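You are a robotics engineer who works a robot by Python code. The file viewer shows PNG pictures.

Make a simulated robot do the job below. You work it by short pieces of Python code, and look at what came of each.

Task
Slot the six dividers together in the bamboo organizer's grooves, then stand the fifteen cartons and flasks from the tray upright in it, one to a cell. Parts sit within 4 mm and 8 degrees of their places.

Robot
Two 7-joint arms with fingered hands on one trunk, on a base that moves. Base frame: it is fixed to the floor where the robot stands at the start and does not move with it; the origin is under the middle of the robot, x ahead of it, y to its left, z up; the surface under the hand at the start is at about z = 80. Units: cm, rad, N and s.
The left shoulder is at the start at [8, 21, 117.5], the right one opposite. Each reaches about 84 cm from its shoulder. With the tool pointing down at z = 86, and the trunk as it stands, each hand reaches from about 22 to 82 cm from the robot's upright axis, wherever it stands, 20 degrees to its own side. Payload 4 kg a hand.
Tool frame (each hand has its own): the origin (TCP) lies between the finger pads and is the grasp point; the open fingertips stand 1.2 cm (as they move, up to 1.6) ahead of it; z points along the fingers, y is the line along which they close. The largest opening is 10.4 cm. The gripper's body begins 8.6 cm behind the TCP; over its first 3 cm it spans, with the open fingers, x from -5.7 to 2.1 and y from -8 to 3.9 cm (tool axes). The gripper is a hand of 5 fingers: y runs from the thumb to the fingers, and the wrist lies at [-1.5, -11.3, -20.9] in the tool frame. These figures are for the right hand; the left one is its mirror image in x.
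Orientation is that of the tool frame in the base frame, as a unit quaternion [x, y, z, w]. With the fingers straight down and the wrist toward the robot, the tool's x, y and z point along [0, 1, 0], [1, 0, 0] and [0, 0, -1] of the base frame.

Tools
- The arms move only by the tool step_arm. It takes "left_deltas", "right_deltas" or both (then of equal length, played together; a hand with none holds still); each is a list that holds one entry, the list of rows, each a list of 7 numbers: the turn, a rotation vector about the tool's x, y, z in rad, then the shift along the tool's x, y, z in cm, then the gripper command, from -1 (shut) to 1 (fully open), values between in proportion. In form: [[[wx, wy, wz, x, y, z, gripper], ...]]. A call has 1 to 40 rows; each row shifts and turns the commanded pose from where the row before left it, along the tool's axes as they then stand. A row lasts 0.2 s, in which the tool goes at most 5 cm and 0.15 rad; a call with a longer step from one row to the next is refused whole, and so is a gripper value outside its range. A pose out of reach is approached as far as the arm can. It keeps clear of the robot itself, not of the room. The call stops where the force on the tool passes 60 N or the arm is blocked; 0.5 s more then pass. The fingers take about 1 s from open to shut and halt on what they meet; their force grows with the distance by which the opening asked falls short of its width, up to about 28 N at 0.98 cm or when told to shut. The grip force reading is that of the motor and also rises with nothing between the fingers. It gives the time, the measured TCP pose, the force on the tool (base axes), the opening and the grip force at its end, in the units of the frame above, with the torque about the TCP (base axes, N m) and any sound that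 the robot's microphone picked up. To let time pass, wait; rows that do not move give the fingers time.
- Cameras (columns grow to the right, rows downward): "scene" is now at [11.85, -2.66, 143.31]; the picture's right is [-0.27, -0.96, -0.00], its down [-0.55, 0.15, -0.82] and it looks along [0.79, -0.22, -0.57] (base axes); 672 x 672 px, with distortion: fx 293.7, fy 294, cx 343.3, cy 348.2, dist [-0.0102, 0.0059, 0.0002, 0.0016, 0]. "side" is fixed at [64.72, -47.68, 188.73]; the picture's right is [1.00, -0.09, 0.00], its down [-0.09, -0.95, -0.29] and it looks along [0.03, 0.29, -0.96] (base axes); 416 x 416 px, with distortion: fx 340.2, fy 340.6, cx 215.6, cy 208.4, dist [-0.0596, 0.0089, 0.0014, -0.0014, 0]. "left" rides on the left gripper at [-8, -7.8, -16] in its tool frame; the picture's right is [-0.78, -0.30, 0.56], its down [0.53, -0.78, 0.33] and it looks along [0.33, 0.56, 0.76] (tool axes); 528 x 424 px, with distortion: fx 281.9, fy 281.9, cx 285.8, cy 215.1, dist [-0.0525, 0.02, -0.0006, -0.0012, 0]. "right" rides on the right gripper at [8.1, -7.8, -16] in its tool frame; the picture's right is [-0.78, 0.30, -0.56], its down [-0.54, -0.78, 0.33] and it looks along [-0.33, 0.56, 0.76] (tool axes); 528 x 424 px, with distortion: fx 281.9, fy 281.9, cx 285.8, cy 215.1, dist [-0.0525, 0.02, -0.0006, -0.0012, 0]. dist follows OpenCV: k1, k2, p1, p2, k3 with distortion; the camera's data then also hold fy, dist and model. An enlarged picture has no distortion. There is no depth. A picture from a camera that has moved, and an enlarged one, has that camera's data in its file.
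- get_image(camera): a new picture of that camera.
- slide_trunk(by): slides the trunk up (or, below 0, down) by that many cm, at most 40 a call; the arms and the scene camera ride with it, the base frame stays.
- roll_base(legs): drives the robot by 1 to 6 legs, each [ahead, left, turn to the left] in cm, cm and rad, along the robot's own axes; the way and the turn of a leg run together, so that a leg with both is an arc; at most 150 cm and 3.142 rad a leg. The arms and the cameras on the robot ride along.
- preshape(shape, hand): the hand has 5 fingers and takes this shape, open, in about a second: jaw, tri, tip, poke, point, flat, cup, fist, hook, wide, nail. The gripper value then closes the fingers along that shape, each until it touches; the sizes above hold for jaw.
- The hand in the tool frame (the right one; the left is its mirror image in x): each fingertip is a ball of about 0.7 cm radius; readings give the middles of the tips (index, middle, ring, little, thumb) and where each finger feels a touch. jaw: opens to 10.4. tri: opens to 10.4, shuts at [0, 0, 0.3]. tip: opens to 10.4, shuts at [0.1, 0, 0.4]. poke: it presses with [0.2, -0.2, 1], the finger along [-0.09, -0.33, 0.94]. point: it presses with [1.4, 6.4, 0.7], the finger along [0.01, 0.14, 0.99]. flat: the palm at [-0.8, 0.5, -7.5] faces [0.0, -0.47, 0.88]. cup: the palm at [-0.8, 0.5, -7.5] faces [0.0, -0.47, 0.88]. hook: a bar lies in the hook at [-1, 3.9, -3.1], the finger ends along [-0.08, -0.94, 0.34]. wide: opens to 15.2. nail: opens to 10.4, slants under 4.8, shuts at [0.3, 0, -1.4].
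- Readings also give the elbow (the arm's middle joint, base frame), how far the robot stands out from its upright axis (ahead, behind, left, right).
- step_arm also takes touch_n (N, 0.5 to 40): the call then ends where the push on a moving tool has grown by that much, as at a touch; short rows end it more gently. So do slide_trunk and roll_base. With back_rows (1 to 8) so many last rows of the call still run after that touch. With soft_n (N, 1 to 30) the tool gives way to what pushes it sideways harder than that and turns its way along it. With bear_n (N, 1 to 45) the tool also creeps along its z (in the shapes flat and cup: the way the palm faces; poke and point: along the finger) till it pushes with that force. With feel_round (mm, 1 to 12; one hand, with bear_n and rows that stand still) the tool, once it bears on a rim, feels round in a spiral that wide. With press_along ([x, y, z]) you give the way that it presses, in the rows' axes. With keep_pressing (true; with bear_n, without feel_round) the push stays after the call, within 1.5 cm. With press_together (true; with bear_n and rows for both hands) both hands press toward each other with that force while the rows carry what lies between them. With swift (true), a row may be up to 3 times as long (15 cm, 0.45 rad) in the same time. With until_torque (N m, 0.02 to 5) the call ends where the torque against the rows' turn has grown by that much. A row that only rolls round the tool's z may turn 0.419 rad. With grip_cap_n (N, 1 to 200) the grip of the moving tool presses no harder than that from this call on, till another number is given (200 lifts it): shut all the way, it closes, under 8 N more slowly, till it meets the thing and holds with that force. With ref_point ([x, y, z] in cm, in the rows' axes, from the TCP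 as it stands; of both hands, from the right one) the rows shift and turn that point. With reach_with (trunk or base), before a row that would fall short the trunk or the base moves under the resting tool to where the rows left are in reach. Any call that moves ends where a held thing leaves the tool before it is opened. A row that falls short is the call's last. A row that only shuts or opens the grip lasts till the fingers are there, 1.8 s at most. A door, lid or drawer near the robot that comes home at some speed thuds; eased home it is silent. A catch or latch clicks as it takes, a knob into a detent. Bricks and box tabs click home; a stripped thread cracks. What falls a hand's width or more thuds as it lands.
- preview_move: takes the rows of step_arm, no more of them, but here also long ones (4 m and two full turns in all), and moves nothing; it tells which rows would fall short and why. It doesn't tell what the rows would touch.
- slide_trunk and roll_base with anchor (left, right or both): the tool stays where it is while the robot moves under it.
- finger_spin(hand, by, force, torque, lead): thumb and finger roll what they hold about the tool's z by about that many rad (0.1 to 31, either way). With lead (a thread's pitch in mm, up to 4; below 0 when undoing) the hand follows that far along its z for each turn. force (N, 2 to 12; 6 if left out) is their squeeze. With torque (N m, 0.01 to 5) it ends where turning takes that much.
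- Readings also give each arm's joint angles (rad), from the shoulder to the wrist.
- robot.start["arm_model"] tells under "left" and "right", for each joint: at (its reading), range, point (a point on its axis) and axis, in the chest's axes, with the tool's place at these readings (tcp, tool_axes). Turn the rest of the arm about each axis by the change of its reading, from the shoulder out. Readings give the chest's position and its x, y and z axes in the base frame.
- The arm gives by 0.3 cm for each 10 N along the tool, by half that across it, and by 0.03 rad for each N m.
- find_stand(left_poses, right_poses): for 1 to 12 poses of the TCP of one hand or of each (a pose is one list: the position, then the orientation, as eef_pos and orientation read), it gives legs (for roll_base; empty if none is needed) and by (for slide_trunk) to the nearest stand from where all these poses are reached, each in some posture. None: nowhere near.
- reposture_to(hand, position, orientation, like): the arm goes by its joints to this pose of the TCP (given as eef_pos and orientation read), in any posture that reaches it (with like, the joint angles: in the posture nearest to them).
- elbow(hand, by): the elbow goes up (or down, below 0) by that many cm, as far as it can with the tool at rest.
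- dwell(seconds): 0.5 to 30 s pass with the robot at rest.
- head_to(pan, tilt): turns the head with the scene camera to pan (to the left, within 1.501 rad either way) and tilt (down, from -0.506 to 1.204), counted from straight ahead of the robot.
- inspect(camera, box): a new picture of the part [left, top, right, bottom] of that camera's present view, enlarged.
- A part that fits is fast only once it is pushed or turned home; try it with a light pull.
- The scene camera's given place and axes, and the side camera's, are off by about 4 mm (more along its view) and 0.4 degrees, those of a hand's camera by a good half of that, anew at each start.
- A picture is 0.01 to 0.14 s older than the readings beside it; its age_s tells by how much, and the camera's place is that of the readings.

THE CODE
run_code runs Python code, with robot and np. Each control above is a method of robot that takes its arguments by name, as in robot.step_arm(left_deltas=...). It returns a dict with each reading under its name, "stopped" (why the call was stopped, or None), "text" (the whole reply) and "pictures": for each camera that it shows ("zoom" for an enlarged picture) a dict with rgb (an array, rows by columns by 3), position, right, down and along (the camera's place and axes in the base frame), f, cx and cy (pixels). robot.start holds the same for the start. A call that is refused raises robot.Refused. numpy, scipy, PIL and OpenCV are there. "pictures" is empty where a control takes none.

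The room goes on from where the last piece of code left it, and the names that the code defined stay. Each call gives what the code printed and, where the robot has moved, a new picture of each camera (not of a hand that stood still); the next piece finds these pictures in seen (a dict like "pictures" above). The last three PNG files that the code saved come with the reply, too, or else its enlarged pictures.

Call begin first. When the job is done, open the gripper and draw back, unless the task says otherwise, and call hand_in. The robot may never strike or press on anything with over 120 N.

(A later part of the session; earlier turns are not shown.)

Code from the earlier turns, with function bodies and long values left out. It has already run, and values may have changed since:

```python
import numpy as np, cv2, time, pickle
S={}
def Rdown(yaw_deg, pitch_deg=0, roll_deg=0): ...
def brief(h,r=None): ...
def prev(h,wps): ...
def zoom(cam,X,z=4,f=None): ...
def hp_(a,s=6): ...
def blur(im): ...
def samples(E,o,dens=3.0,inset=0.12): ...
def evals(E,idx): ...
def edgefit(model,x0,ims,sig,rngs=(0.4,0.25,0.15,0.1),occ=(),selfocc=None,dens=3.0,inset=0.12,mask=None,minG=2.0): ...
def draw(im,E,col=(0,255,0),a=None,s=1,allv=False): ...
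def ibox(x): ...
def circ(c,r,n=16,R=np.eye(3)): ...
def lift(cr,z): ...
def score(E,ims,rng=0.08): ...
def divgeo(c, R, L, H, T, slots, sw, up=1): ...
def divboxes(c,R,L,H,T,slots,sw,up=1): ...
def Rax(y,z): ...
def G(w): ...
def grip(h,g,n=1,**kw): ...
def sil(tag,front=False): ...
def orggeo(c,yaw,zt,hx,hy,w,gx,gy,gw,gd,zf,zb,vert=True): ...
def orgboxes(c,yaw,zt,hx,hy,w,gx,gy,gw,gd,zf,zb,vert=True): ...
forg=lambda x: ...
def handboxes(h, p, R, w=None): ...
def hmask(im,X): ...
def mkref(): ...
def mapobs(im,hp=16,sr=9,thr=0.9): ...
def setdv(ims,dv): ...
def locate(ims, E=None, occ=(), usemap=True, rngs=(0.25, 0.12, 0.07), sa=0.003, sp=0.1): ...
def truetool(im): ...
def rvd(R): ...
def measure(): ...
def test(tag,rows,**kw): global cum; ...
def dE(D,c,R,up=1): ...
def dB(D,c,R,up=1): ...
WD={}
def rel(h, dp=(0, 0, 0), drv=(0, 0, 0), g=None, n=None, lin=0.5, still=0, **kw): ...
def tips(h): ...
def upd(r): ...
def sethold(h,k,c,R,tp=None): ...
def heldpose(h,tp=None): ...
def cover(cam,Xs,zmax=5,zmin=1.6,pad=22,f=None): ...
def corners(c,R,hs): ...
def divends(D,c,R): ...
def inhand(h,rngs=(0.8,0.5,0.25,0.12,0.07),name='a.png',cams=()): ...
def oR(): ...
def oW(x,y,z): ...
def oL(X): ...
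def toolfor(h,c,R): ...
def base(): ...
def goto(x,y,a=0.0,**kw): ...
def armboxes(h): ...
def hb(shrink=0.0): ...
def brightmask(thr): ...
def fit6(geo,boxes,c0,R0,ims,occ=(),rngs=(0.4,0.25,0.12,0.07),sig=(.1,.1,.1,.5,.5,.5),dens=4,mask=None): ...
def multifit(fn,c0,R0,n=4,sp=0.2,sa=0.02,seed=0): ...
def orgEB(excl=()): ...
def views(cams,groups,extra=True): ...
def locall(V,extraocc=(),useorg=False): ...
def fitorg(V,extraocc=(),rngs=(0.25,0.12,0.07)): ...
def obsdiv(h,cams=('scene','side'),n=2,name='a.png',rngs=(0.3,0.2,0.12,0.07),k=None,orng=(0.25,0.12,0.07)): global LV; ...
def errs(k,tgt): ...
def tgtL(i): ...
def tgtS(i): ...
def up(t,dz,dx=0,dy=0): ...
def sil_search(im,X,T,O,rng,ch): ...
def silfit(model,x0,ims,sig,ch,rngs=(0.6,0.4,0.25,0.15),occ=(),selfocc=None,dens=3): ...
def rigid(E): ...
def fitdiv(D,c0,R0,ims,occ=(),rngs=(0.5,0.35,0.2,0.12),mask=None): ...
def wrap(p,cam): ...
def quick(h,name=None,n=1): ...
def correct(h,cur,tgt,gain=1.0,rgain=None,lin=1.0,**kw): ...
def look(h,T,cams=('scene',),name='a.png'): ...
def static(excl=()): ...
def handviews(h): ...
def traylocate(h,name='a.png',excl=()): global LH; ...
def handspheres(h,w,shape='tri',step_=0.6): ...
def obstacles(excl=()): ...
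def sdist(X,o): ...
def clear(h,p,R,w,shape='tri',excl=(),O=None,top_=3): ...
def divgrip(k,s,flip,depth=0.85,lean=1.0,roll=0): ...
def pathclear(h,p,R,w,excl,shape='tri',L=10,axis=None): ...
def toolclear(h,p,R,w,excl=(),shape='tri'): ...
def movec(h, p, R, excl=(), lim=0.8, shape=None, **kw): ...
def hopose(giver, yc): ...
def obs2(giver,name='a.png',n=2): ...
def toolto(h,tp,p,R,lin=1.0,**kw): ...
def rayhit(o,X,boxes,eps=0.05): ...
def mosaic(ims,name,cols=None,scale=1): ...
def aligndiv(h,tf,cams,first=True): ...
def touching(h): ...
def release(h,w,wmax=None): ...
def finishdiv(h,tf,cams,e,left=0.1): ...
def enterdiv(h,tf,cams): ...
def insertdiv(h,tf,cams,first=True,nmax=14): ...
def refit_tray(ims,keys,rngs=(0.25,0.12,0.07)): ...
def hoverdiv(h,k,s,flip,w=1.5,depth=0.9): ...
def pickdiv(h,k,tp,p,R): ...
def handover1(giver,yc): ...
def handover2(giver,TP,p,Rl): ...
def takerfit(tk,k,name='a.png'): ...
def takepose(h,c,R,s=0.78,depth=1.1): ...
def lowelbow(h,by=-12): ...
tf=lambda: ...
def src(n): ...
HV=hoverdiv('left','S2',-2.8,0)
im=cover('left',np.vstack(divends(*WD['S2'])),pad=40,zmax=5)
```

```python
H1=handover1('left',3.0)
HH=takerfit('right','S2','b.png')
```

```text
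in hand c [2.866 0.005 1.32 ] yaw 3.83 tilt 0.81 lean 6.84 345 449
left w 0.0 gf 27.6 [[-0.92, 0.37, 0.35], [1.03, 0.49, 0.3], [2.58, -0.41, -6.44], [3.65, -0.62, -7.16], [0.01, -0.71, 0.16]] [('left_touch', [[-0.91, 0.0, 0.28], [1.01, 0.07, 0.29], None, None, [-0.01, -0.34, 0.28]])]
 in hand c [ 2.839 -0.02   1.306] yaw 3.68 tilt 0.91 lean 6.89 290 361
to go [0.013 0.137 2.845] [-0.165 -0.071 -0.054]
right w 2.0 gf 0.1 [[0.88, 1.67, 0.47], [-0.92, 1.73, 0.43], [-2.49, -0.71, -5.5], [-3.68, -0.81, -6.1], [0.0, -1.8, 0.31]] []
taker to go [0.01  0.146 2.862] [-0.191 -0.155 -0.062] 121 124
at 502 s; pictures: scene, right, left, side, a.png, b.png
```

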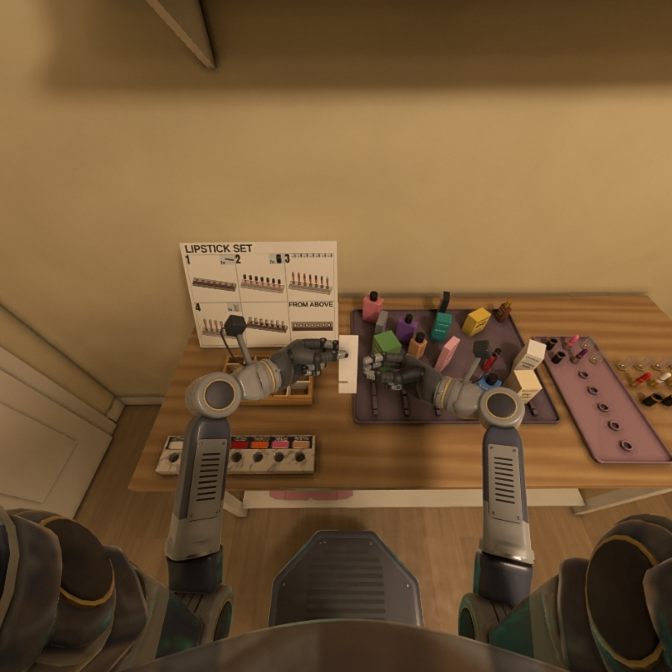

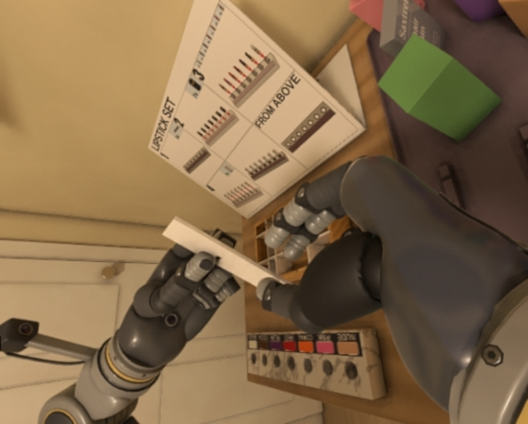

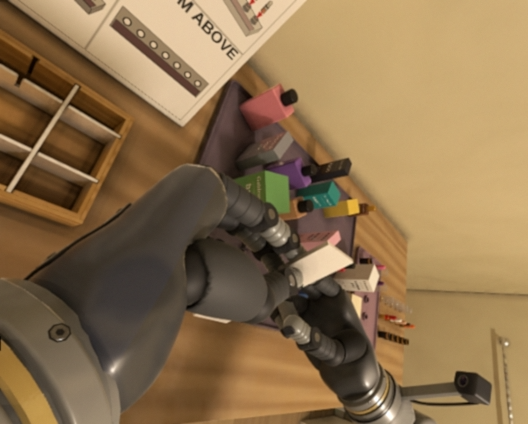

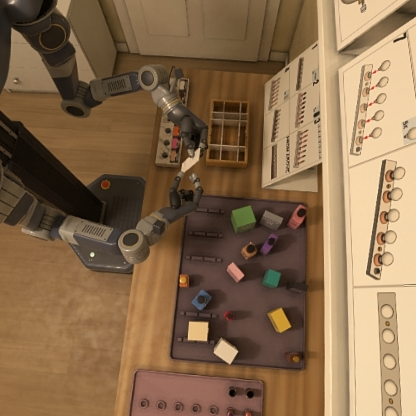

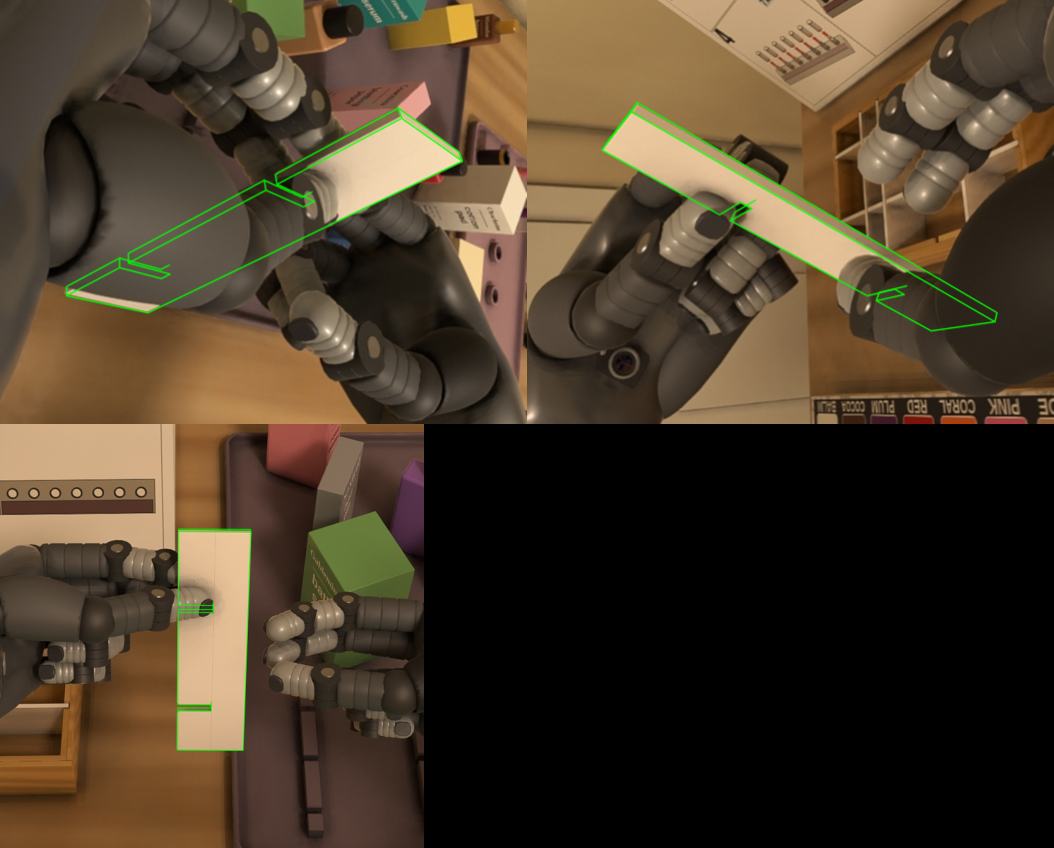

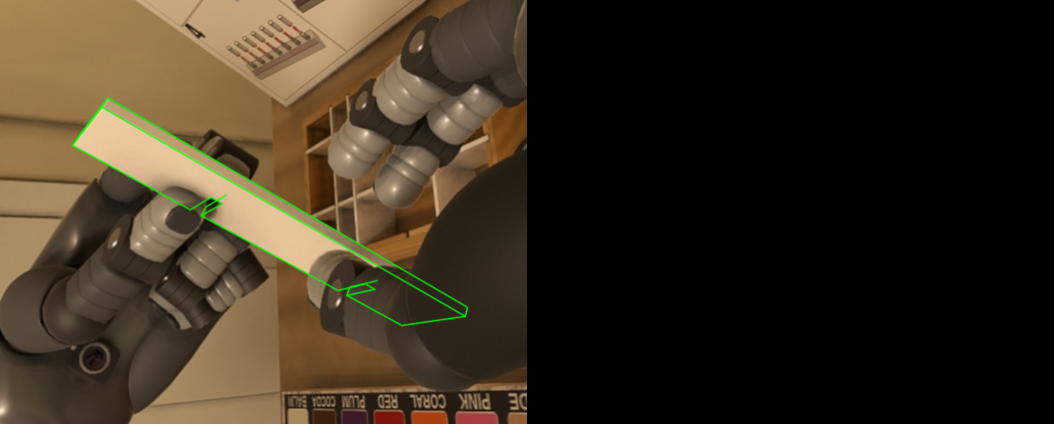

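```python
handover2('left',*HH)
```

```text
right p [ 61.819   1.904 102.21 ] yaw 0.5 z [-0.003  1.     0.013] F [0.0, -0.1, 0.0] w 2.0 gf 0.0 stop None 
right w 0.01 gf 28.3 [[0.76, 0.47, 0.48], [-0.81, 0.56, 0.33], [-2.51, -0.74, -5.8], [-3.6, -0.88, -6.47], [-0.04, -0.78, 0.19]] [('right_touch', [[0.81, 0.15, 0.38], [-0.82, 0.08, 0.37], None, None, [0.03, -0.3, 0.23]])]
right p [ 61.81    1.892 102.23 ] yaw 0.5 z [-0.003  1.     0.013] F [-0.4, 0.5, 0.7] w 0.01 gf 28.3 stop None 
 in hand c [ 2.832 -0.027  1.347] yaw 2.19 tilt 1.43 lean 3.97 295 380
[ 0.754 -0.04   0.859]
left w 2.35 gf 0.0 [[-0.96, 1.91, 0.31], [0.92, 1.74, 0.36], [2.45, -0.64, -5.65], [3.55, -0.8, -6.35], [0.03, -1.96, 0.27]] []
right w 0.01 gf 28.0 [[0.69, 0.52, 0.37], [-0.86, 0.58, 0.3], [-2.5, -0.41, -6.52], [-3.64, -0.64, -7.1], [-0.04, -0.78, 0.19]] [('right_touch', [[0.67, 0.09, 0.34], [-0.84, 0.06, 0.24], None, None, [0.03, -0.24, 0.22]])]
 in hand c [ 0.696 -0.064  0.828] yaw -0.18 tilt -0.52 lean -4.84 188 191 gf 28.0
at 509 s; pictures: scene, right, left, side, a.png
```

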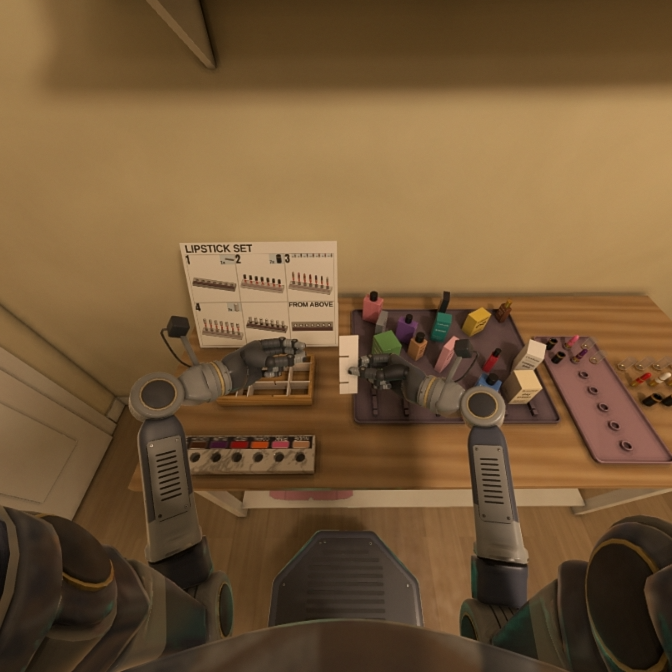

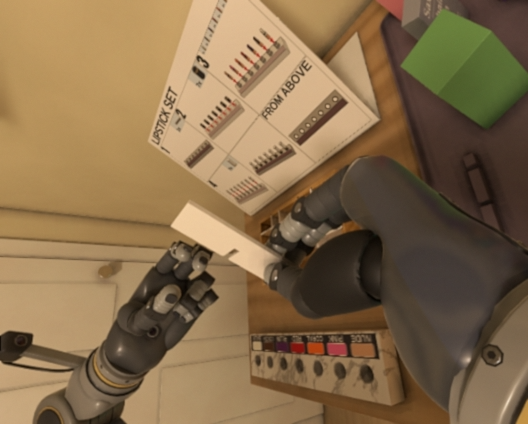

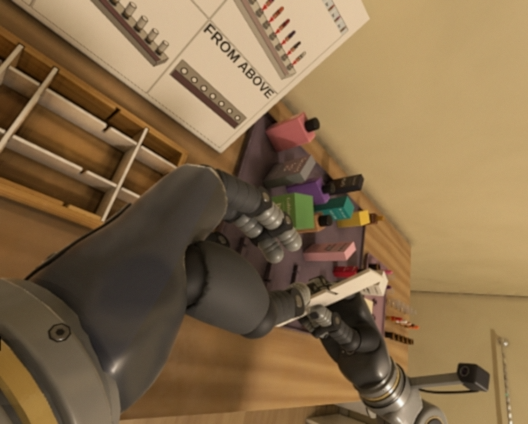

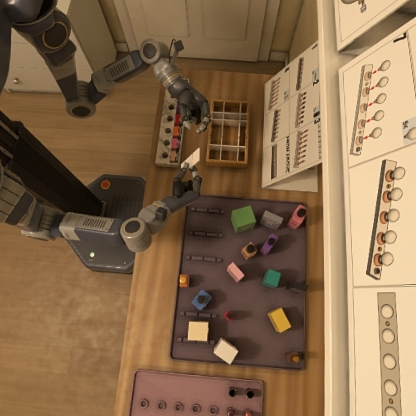

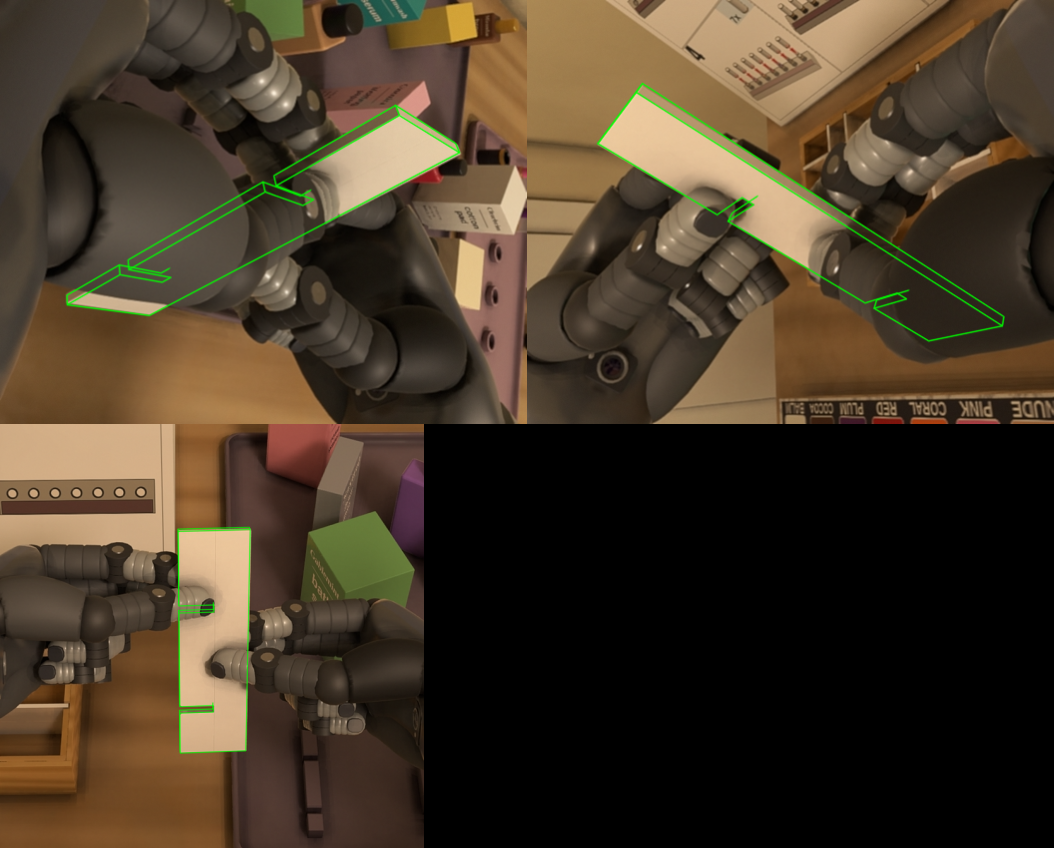

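```python
tf=lambda:tgtS(2);CM=('scene','side','left')
p,R=toolfor('right',*up(tf(),6.5));print(p,np.round(R,2))
movec('left',[57,24,102],Rdown(-35),quiet=True)
movec('right',[63,0,101],R,lin=2,ang=0.1,quiet=True)
quick('right')
goto(18,19,0)
p,R=toolfor('right',*up(tf(),6.5))
print(prev('right',[(p+[-4,0,8],R),(p,R),(p-[0,0,6.5],R)])['text'][:100]);print(S['right_joint angles'],S['right_elbow'])
brief('left');print(clear('right',p-[0,0,6.5],R,1.0,excl=('S2',)))
```

```text
[72.658 22.007 89.808] [[-1.   -0.02 -0.01]
 [-0.02  1.    0.08]
 [ 0.01  0.08 -1.  ]]
 in hand c [ 0.83  -0.156  0.771] yaw -1.58 tilt 0.70 lean -10.08 205 206 gf 27.9
base [18.35  19.168 -0.002] None
every row is in reach
right fingertips at the last pose, as now bent (base frame): [[74.7, 9.6, 82.9
[0.321, 0.698, -0.628, 1.58, 1.131, -1.731, -0.899] [40.67, -15.77, 103.47]
left p [ 57.244  40.059 101.87 ] yaw -34.8 z [ 0.002  0.001 -1.   ] F [-0.4, 0.1, 0.7] w 2.35 gf 0.0 stop None 
[(0.08, 'S4', 'thumb'), (0.98, 'L2', 'index'), (1.28, 'L1', 'middle')]
at 520 s; pictures: scene, right, left, side, 1950_zoom.png, 1951_zoom.png
```

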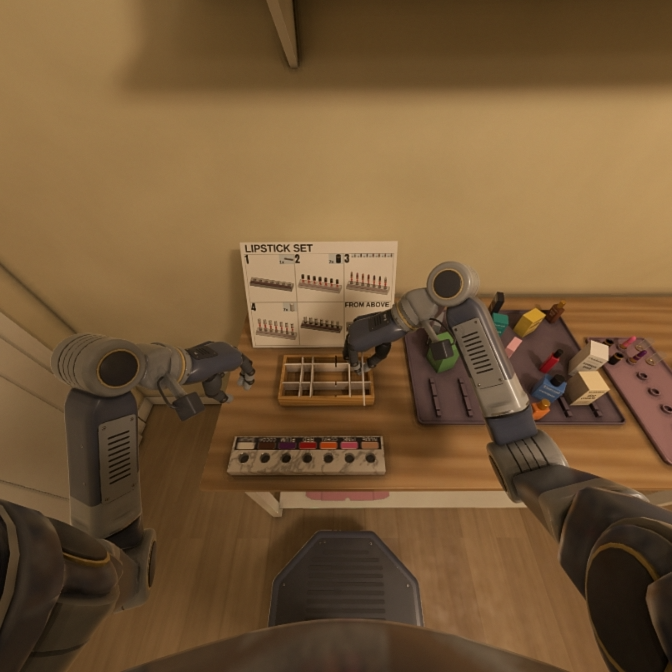

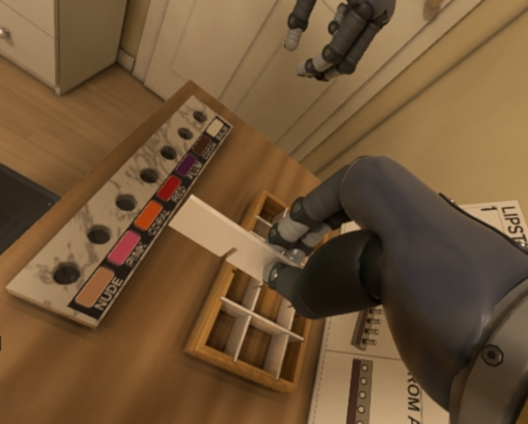

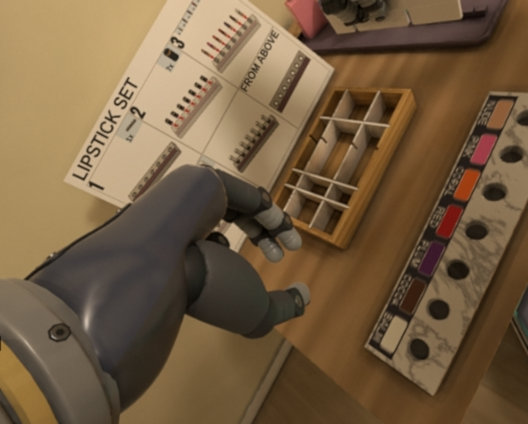

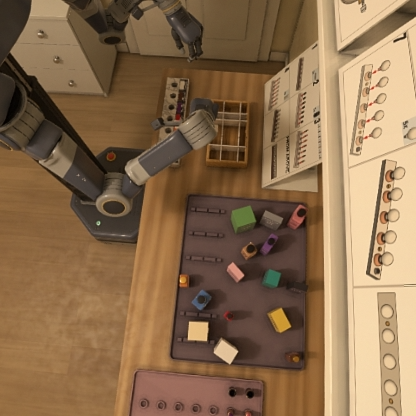

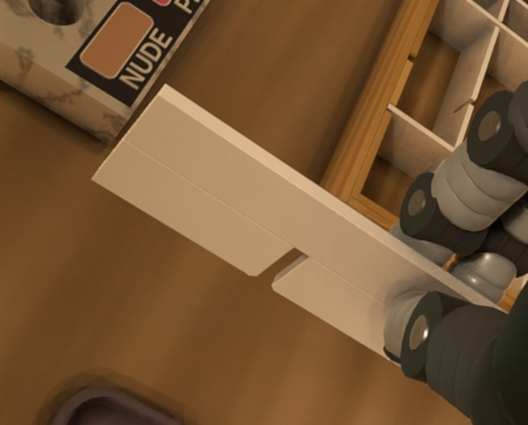

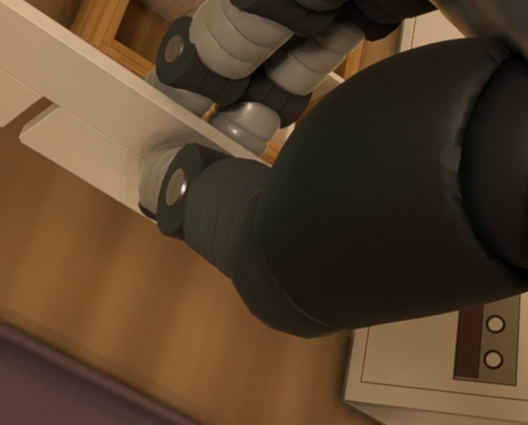

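```python
h='right'
quick(h)
p,R=toolfor(h,*up(tf(),6.5)); movec(h,p+[-4,0,8],R,quiet=True); quick(h); p,R=toolfor(h,*up(tf(),5.6)); movec(h,p,R,quiet=True); e=insertdiv(h,tf,CM)
for left in (0.1,0.3,0.5):
    p,R=toolfor(h,*up(tf(),left));print(left,clear(h,p,R,0.0,excl=('S2',)),clear(h,p,R,1.0,excl=('S2',)))
```

```text
in hand c [ 0.829 -0.163  0.765] yaw -1.59 tilt 0.71 lean -10.01 205 213 gf 28.3
 in hand c [ 0.815 -0.158  0.851] yaw -1.52 tilt 0.58 lean -11.36 189 208 gf 28.2
organizer at [71.922 24.352  0.622] moved [-0.004 -0.001 -0.079] 1357 1601
 in hand [ 0.782 -0.109  0.863] slip [-0.032  0.049  0.012] [-1.61 -0.06 -0.33] fit 583 586 0.011
 bottom ends, organizer axes: +end [-0.045  0.086  5.705] -end [-0.045 -0.012  5.724] rot [1.87 0.09 0.43]
 in hand [ 0.789 -0.127  0.826] slip [ 0.007 -0.018 -0.037] [-0.11  0.15  0.17] fit 561 606 0.009
 bottom ends, organizer axes: +end [ 0.051 -0.05   3.876] -end [ 0.051 -0.025  3.907] rot [ 0.4   0.14 -0.12]
right p [72.645 22.161 86.53 ] yaw 91.9 z [ 0.009  0.165 -0.986] F [-0.1, -0.2, -0.8] w 0.01 gf 28.0 stop None 
 in hand [ 0.792 -0.119  0.849] slip [0.002 0.008 0.023] [ 0.16 -0.05 -0.01] fit 508 534 0.008
 bottom ends, organizer axes: +end [-0.031 -0.006  3.115] -end [-0.031  0.003  3.147] rot [-0.29  0.14 -0.04]
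right p [72.575 22.159 85.71 ] yaw 91.9 z [ 0.007  0.165 -0.986] F [0.0, 0.0, 0.1] w 0.01 gf 28.2 stop None 
right p [72.706 22.05  84.91 ] yaw 91.9 z [ 0.011  0.165 -0.986] F [0.3, -0.1, 0.3] w 0.01 gf 27.2 stop None 
 in hand [ 0.763 -0.134  0.846] slip [-0.029 -0.015 -0.003] [-0.99  0.01 -0.05] fit 401 425 0.008
 bottom ends, organizer axes: +end [ 0.065 -0.02   1.391] -end [ 0.065 -0.009  1.334] rot [ 0.71 -0.25 -0.05]
0.1 [(0.68, 'S4', 'thumb'), (0.92, 'L2', 'index'), (1.34, 'L1', 'middle')] [(0.21, 'S4', 'thumb'), (0.93, 'L2', 'index'), (1.35, 'L1', 'middle')]
0.3 [(0.79, 'S4', 'thumb'), (0.95, 'L2', 'index'), (1.34, 'L1', 'middle')] [(0.28, 'S4', 'thumb'), (0.93, 'L2', 'index'), (1.36, 'L1', 'middle')]
0.5 [(0.9, 'S4', 'thumb'), (0.95, 'L2', 'index'), (1.34, 'L1', 'middle')] [(0.37, 'S4', 'thumb'), (0.95, 'L2', 'index'), (1.36, 'L1', 'middle')]
at 526 s; pictures: scene, right, side, a.png
```

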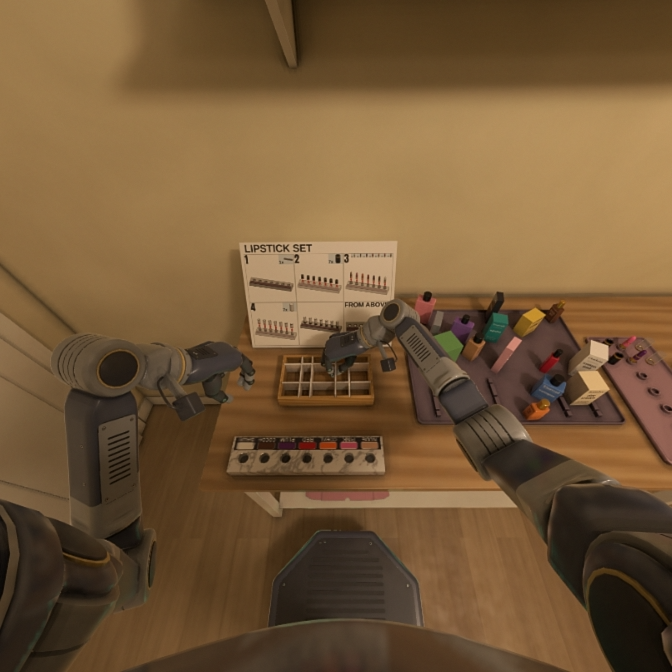

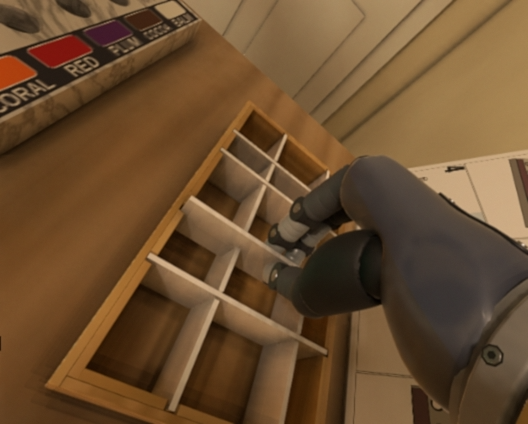

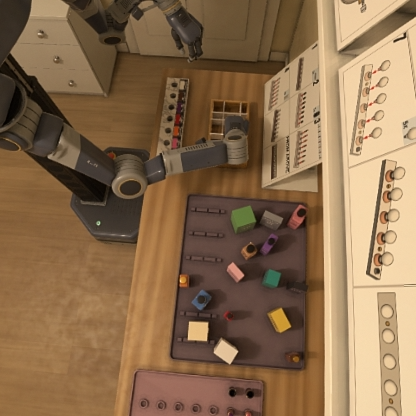

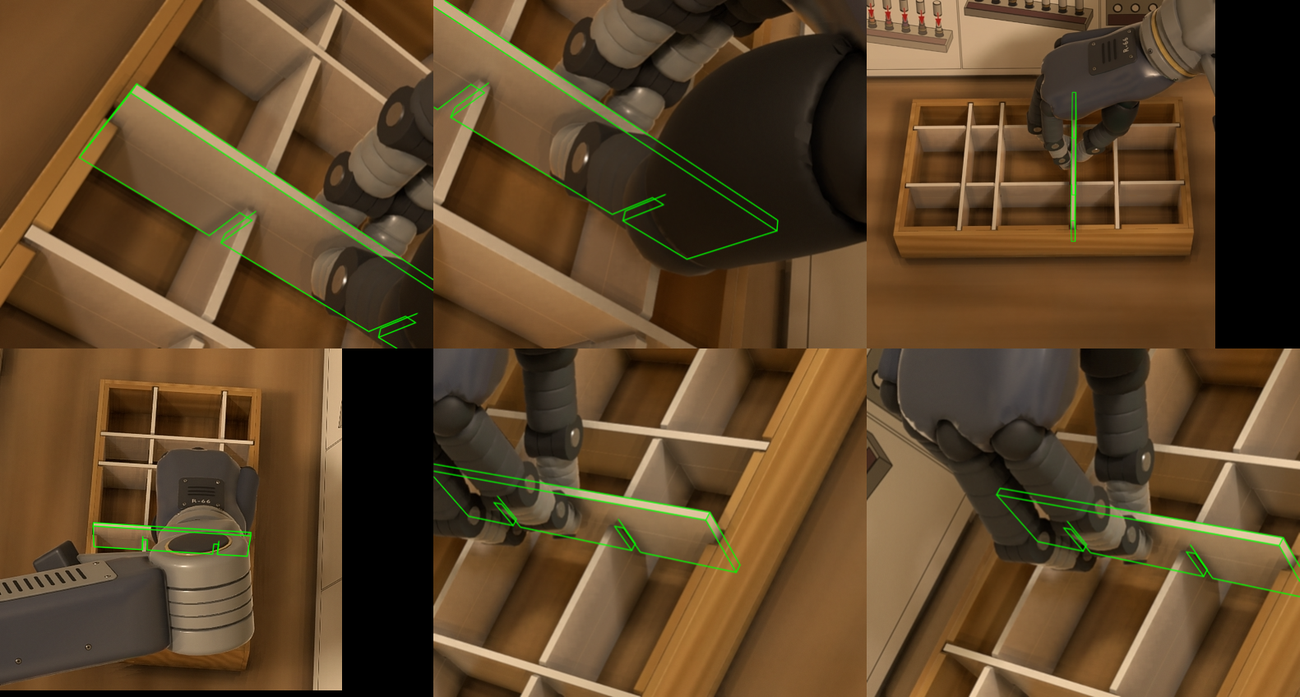

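```python
finishdiv('right',tf,CM,e,left=0.25);print(S['right_elbow'])
```

```text
right p [72.677 21.984 83.73 ] yaw 91.9 z [ 0.013  0.166 -0.986] F [-0.5, -0.1, 0.4] w 0.01 gf 27.8 stop None 
right w 1.04 gf 0.2 [[0.91, 1.21, 0.39], [-0.93, 1.16, 0.38], [-2.52, -0.75, -5.7], [-3.71, -0.7, -6.3], [0.0, -1.18, 0.23]] []
right p [72.7   21.795 87.2  ] yaw 91.9 z [ 0.013  0.162 -0.987] F [-0.3, 1.1, 0.5] w 1.05 gf 0.1 stop None 
 bottom ends, organizer axes: +end [0.023 0.001 0.052] -end [0.023 0.007 0.057] rot [-0.02  0.02 -0.02]
[44.84, -12.13, 105.02]
at 529 s; pictures: scene, right, side, a.png
```

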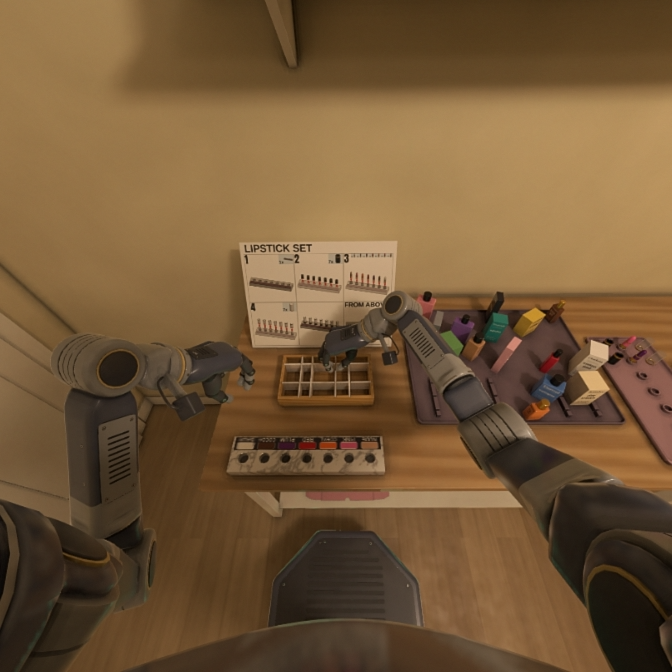

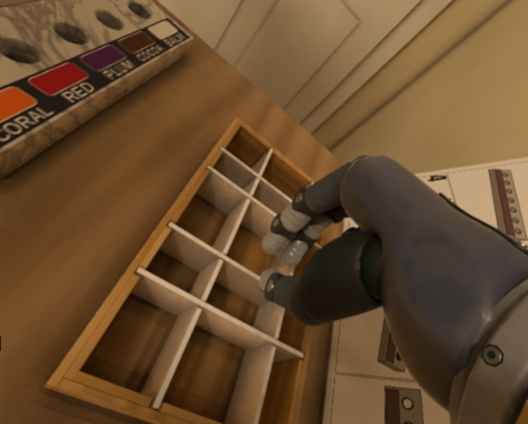

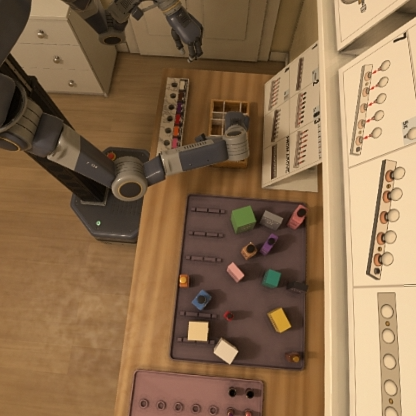

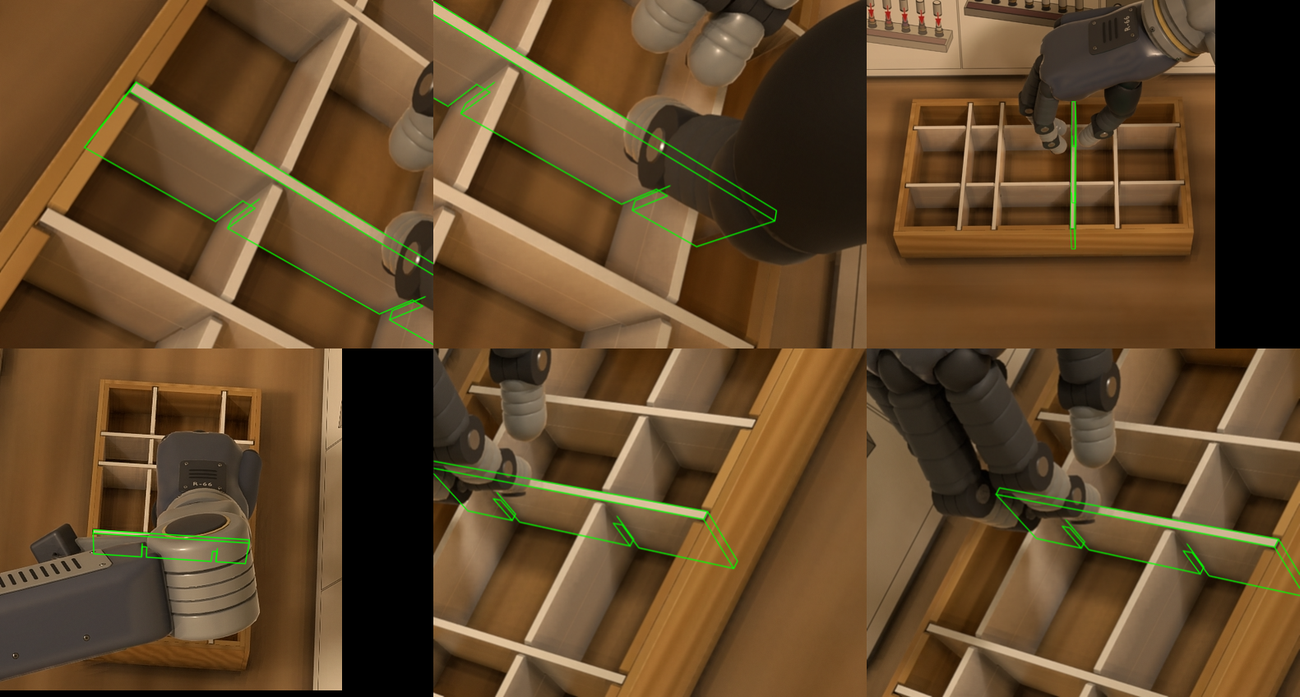

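```python
rel('right',[0,0,10],lin=3)
movec('right',[58,2,102],Rdown(30),quiet=True)
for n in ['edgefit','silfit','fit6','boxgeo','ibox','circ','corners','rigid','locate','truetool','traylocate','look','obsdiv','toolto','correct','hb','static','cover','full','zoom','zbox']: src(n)
```

```text
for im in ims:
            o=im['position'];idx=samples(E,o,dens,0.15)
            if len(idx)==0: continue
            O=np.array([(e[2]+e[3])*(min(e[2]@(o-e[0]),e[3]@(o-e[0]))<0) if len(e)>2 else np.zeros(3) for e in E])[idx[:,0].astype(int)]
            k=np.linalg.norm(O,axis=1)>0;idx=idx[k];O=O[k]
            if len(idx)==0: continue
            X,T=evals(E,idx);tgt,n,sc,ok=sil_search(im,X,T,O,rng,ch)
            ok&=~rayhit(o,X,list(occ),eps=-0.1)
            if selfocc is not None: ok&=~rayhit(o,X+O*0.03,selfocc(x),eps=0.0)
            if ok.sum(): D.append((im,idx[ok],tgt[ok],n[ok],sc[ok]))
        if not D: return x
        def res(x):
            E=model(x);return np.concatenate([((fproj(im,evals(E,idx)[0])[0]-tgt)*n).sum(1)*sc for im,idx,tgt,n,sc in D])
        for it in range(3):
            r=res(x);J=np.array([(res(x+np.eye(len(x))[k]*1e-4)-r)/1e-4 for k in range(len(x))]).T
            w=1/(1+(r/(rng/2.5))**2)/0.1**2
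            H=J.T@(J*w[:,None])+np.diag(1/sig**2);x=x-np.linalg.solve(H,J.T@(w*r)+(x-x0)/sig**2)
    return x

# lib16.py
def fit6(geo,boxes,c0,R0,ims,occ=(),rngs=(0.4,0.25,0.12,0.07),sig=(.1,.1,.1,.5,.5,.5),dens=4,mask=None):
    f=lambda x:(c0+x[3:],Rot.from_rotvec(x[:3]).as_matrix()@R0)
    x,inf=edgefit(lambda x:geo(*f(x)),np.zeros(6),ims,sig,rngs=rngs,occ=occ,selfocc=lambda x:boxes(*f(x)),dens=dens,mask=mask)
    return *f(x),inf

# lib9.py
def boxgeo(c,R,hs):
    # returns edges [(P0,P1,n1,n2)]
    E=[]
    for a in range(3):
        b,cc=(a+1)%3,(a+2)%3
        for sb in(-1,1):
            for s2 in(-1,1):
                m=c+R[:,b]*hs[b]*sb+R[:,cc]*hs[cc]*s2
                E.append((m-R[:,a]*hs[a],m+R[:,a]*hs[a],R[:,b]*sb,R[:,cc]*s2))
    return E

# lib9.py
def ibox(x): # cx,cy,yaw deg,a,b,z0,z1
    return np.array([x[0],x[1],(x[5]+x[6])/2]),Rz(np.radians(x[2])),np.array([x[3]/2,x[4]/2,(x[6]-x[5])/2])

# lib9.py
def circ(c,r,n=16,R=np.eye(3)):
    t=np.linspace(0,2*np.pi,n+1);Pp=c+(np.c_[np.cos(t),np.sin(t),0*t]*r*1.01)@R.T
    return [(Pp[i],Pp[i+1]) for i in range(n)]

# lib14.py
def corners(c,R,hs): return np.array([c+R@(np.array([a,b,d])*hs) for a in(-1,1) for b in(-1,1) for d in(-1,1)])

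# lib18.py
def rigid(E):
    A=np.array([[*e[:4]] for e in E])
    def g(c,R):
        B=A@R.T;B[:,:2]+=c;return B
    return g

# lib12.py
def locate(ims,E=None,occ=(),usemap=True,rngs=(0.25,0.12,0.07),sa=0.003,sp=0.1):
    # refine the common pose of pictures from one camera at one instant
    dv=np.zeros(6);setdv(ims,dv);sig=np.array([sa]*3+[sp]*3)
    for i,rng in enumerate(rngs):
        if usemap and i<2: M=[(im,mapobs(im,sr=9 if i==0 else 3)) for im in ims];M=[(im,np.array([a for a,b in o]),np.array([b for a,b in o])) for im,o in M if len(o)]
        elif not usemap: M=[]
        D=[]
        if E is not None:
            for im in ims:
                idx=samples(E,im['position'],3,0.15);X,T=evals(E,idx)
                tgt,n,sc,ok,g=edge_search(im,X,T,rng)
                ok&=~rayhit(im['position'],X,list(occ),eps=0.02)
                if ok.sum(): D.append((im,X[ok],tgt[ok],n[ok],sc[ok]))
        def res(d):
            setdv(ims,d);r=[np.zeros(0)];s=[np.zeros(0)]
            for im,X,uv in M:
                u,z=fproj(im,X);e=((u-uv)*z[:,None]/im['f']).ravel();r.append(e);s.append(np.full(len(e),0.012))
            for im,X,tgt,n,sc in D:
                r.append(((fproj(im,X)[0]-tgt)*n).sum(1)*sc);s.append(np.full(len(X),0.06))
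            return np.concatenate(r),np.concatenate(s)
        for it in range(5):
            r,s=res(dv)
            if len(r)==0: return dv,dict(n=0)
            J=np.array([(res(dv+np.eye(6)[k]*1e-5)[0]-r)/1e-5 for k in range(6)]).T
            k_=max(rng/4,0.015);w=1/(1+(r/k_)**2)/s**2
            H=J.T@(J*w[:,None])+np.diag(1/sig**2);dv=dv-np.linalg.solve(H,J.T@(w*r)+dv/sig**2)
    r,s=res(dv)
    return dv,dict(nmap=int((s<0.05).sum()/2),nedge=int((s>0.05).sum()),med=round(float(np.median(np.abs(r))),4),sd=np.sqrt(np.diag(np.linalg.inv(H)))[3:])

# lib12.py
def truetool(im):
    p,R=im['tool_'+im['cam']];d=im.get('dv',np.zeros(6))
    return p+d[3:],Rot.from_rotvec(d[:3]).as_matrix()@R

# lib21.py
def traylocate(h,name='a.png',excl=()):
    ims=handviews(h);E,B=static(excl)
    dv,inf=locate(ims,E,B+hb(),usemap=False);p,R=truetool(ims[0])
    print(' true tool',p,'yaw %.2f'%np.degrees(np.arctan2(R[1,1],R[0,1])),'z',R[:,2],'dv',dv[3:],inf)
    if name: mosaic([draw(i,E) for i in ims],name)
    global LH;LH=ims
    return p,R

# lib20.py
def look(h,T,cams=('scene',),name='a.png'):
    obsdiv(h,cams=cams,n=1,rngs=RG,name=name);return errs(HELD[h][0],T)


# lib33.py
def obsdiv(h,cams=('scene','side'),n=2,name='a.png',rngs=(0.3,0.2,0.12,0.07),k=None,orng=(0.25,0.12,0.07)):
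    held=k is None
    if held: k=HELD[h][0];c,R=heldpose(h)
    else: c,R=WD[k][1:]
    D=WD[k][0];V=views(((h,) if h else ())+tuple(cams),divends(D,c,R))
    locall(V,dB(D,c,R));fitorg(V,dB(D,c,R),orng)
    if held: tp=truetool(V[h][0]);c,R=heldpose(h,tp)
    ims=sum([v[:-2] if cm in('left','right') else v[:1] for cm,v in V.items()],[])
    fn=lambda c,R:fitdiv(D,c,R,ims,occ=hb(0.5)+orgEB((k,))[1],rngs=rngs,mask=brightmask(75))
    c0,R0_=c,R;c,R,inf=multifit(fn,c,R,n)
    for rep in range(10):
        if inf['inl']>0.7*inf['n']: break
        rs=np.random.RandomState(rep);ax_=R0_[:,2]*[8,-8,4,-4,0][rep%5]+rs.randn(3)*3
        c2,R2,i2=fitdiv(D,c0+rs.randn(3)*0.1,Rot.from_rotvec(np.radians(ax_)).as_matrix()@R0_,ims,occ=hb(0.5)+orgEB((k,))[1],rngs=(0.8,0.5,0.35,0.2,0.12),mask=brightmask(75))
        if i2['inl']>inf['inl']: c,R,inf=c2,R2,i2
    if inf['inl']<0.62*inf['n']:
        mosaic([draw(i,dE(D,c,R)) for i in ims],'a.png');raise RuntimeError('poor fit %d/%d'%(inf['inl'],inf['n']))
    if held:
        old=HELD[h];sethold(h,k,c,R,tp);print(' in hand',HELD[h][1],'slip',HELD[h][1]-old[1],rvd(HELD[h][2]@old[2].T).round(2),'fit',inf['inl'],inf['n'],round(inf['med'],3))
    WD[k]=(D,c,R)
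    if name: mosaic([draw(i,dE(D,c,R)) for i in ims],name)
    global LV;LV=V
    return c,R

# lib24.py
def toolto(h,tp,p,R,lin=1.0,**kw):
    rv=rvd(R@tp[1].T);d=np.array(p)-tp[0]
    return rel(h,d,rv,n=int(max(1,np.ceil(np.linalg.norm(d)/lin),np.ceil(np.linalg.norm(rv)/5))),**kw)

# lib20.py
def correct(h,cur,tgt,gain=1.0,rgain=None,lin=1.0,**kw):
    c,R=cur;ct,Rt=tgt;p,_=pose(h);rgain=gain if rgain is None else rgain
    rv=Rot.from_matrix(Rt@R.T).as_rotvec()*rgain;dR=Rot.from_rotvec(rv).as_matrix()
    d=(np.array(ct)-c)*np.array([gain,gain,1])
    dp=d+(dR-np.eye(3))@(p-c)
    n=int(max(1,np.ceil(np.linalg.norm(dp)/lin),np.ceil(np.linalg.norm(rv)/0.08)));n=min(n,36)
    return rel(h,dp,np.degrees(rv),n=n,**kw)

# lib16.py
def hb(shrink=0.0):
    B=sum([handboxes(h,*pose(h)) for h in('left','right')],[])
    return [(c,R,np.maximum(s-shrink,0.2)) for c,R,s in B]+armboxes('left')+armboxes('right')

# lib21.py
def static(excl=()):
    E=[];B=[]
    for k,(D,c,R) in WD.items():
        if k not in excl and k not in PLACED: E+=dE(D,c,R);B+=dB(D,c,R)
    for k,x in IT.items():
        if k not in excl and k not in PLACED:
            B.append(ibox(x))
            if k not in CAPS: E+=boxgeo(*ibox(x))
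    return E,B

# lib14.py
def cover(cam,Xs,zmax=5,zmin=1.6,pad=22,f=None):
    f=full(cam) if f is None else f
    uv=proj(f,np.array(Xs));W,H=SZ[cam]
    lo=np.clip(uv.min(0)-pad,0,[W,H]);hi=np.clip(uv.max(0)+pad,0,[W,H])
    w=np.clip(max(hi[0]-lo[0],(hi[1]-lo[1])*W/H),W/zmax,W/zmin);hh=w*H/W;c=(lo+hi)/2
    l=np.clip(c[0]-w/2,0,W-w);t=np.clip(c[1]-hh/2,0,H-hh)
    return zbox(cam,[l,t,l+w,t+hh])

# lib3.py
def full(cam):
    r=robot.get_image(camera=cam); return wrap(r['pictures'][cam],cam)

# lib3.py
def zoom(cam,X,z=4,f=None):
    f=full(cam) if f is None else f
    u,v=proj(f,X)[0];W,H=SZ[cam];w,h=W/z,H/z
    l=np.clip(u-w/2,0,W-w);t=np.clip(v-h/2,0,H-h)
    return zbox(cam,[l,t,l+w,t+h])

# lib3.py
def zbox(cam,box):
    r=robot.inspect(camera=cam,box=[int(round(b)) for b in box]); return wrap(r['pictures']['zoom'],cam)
at 533 s; pictures: scene, right, side
```

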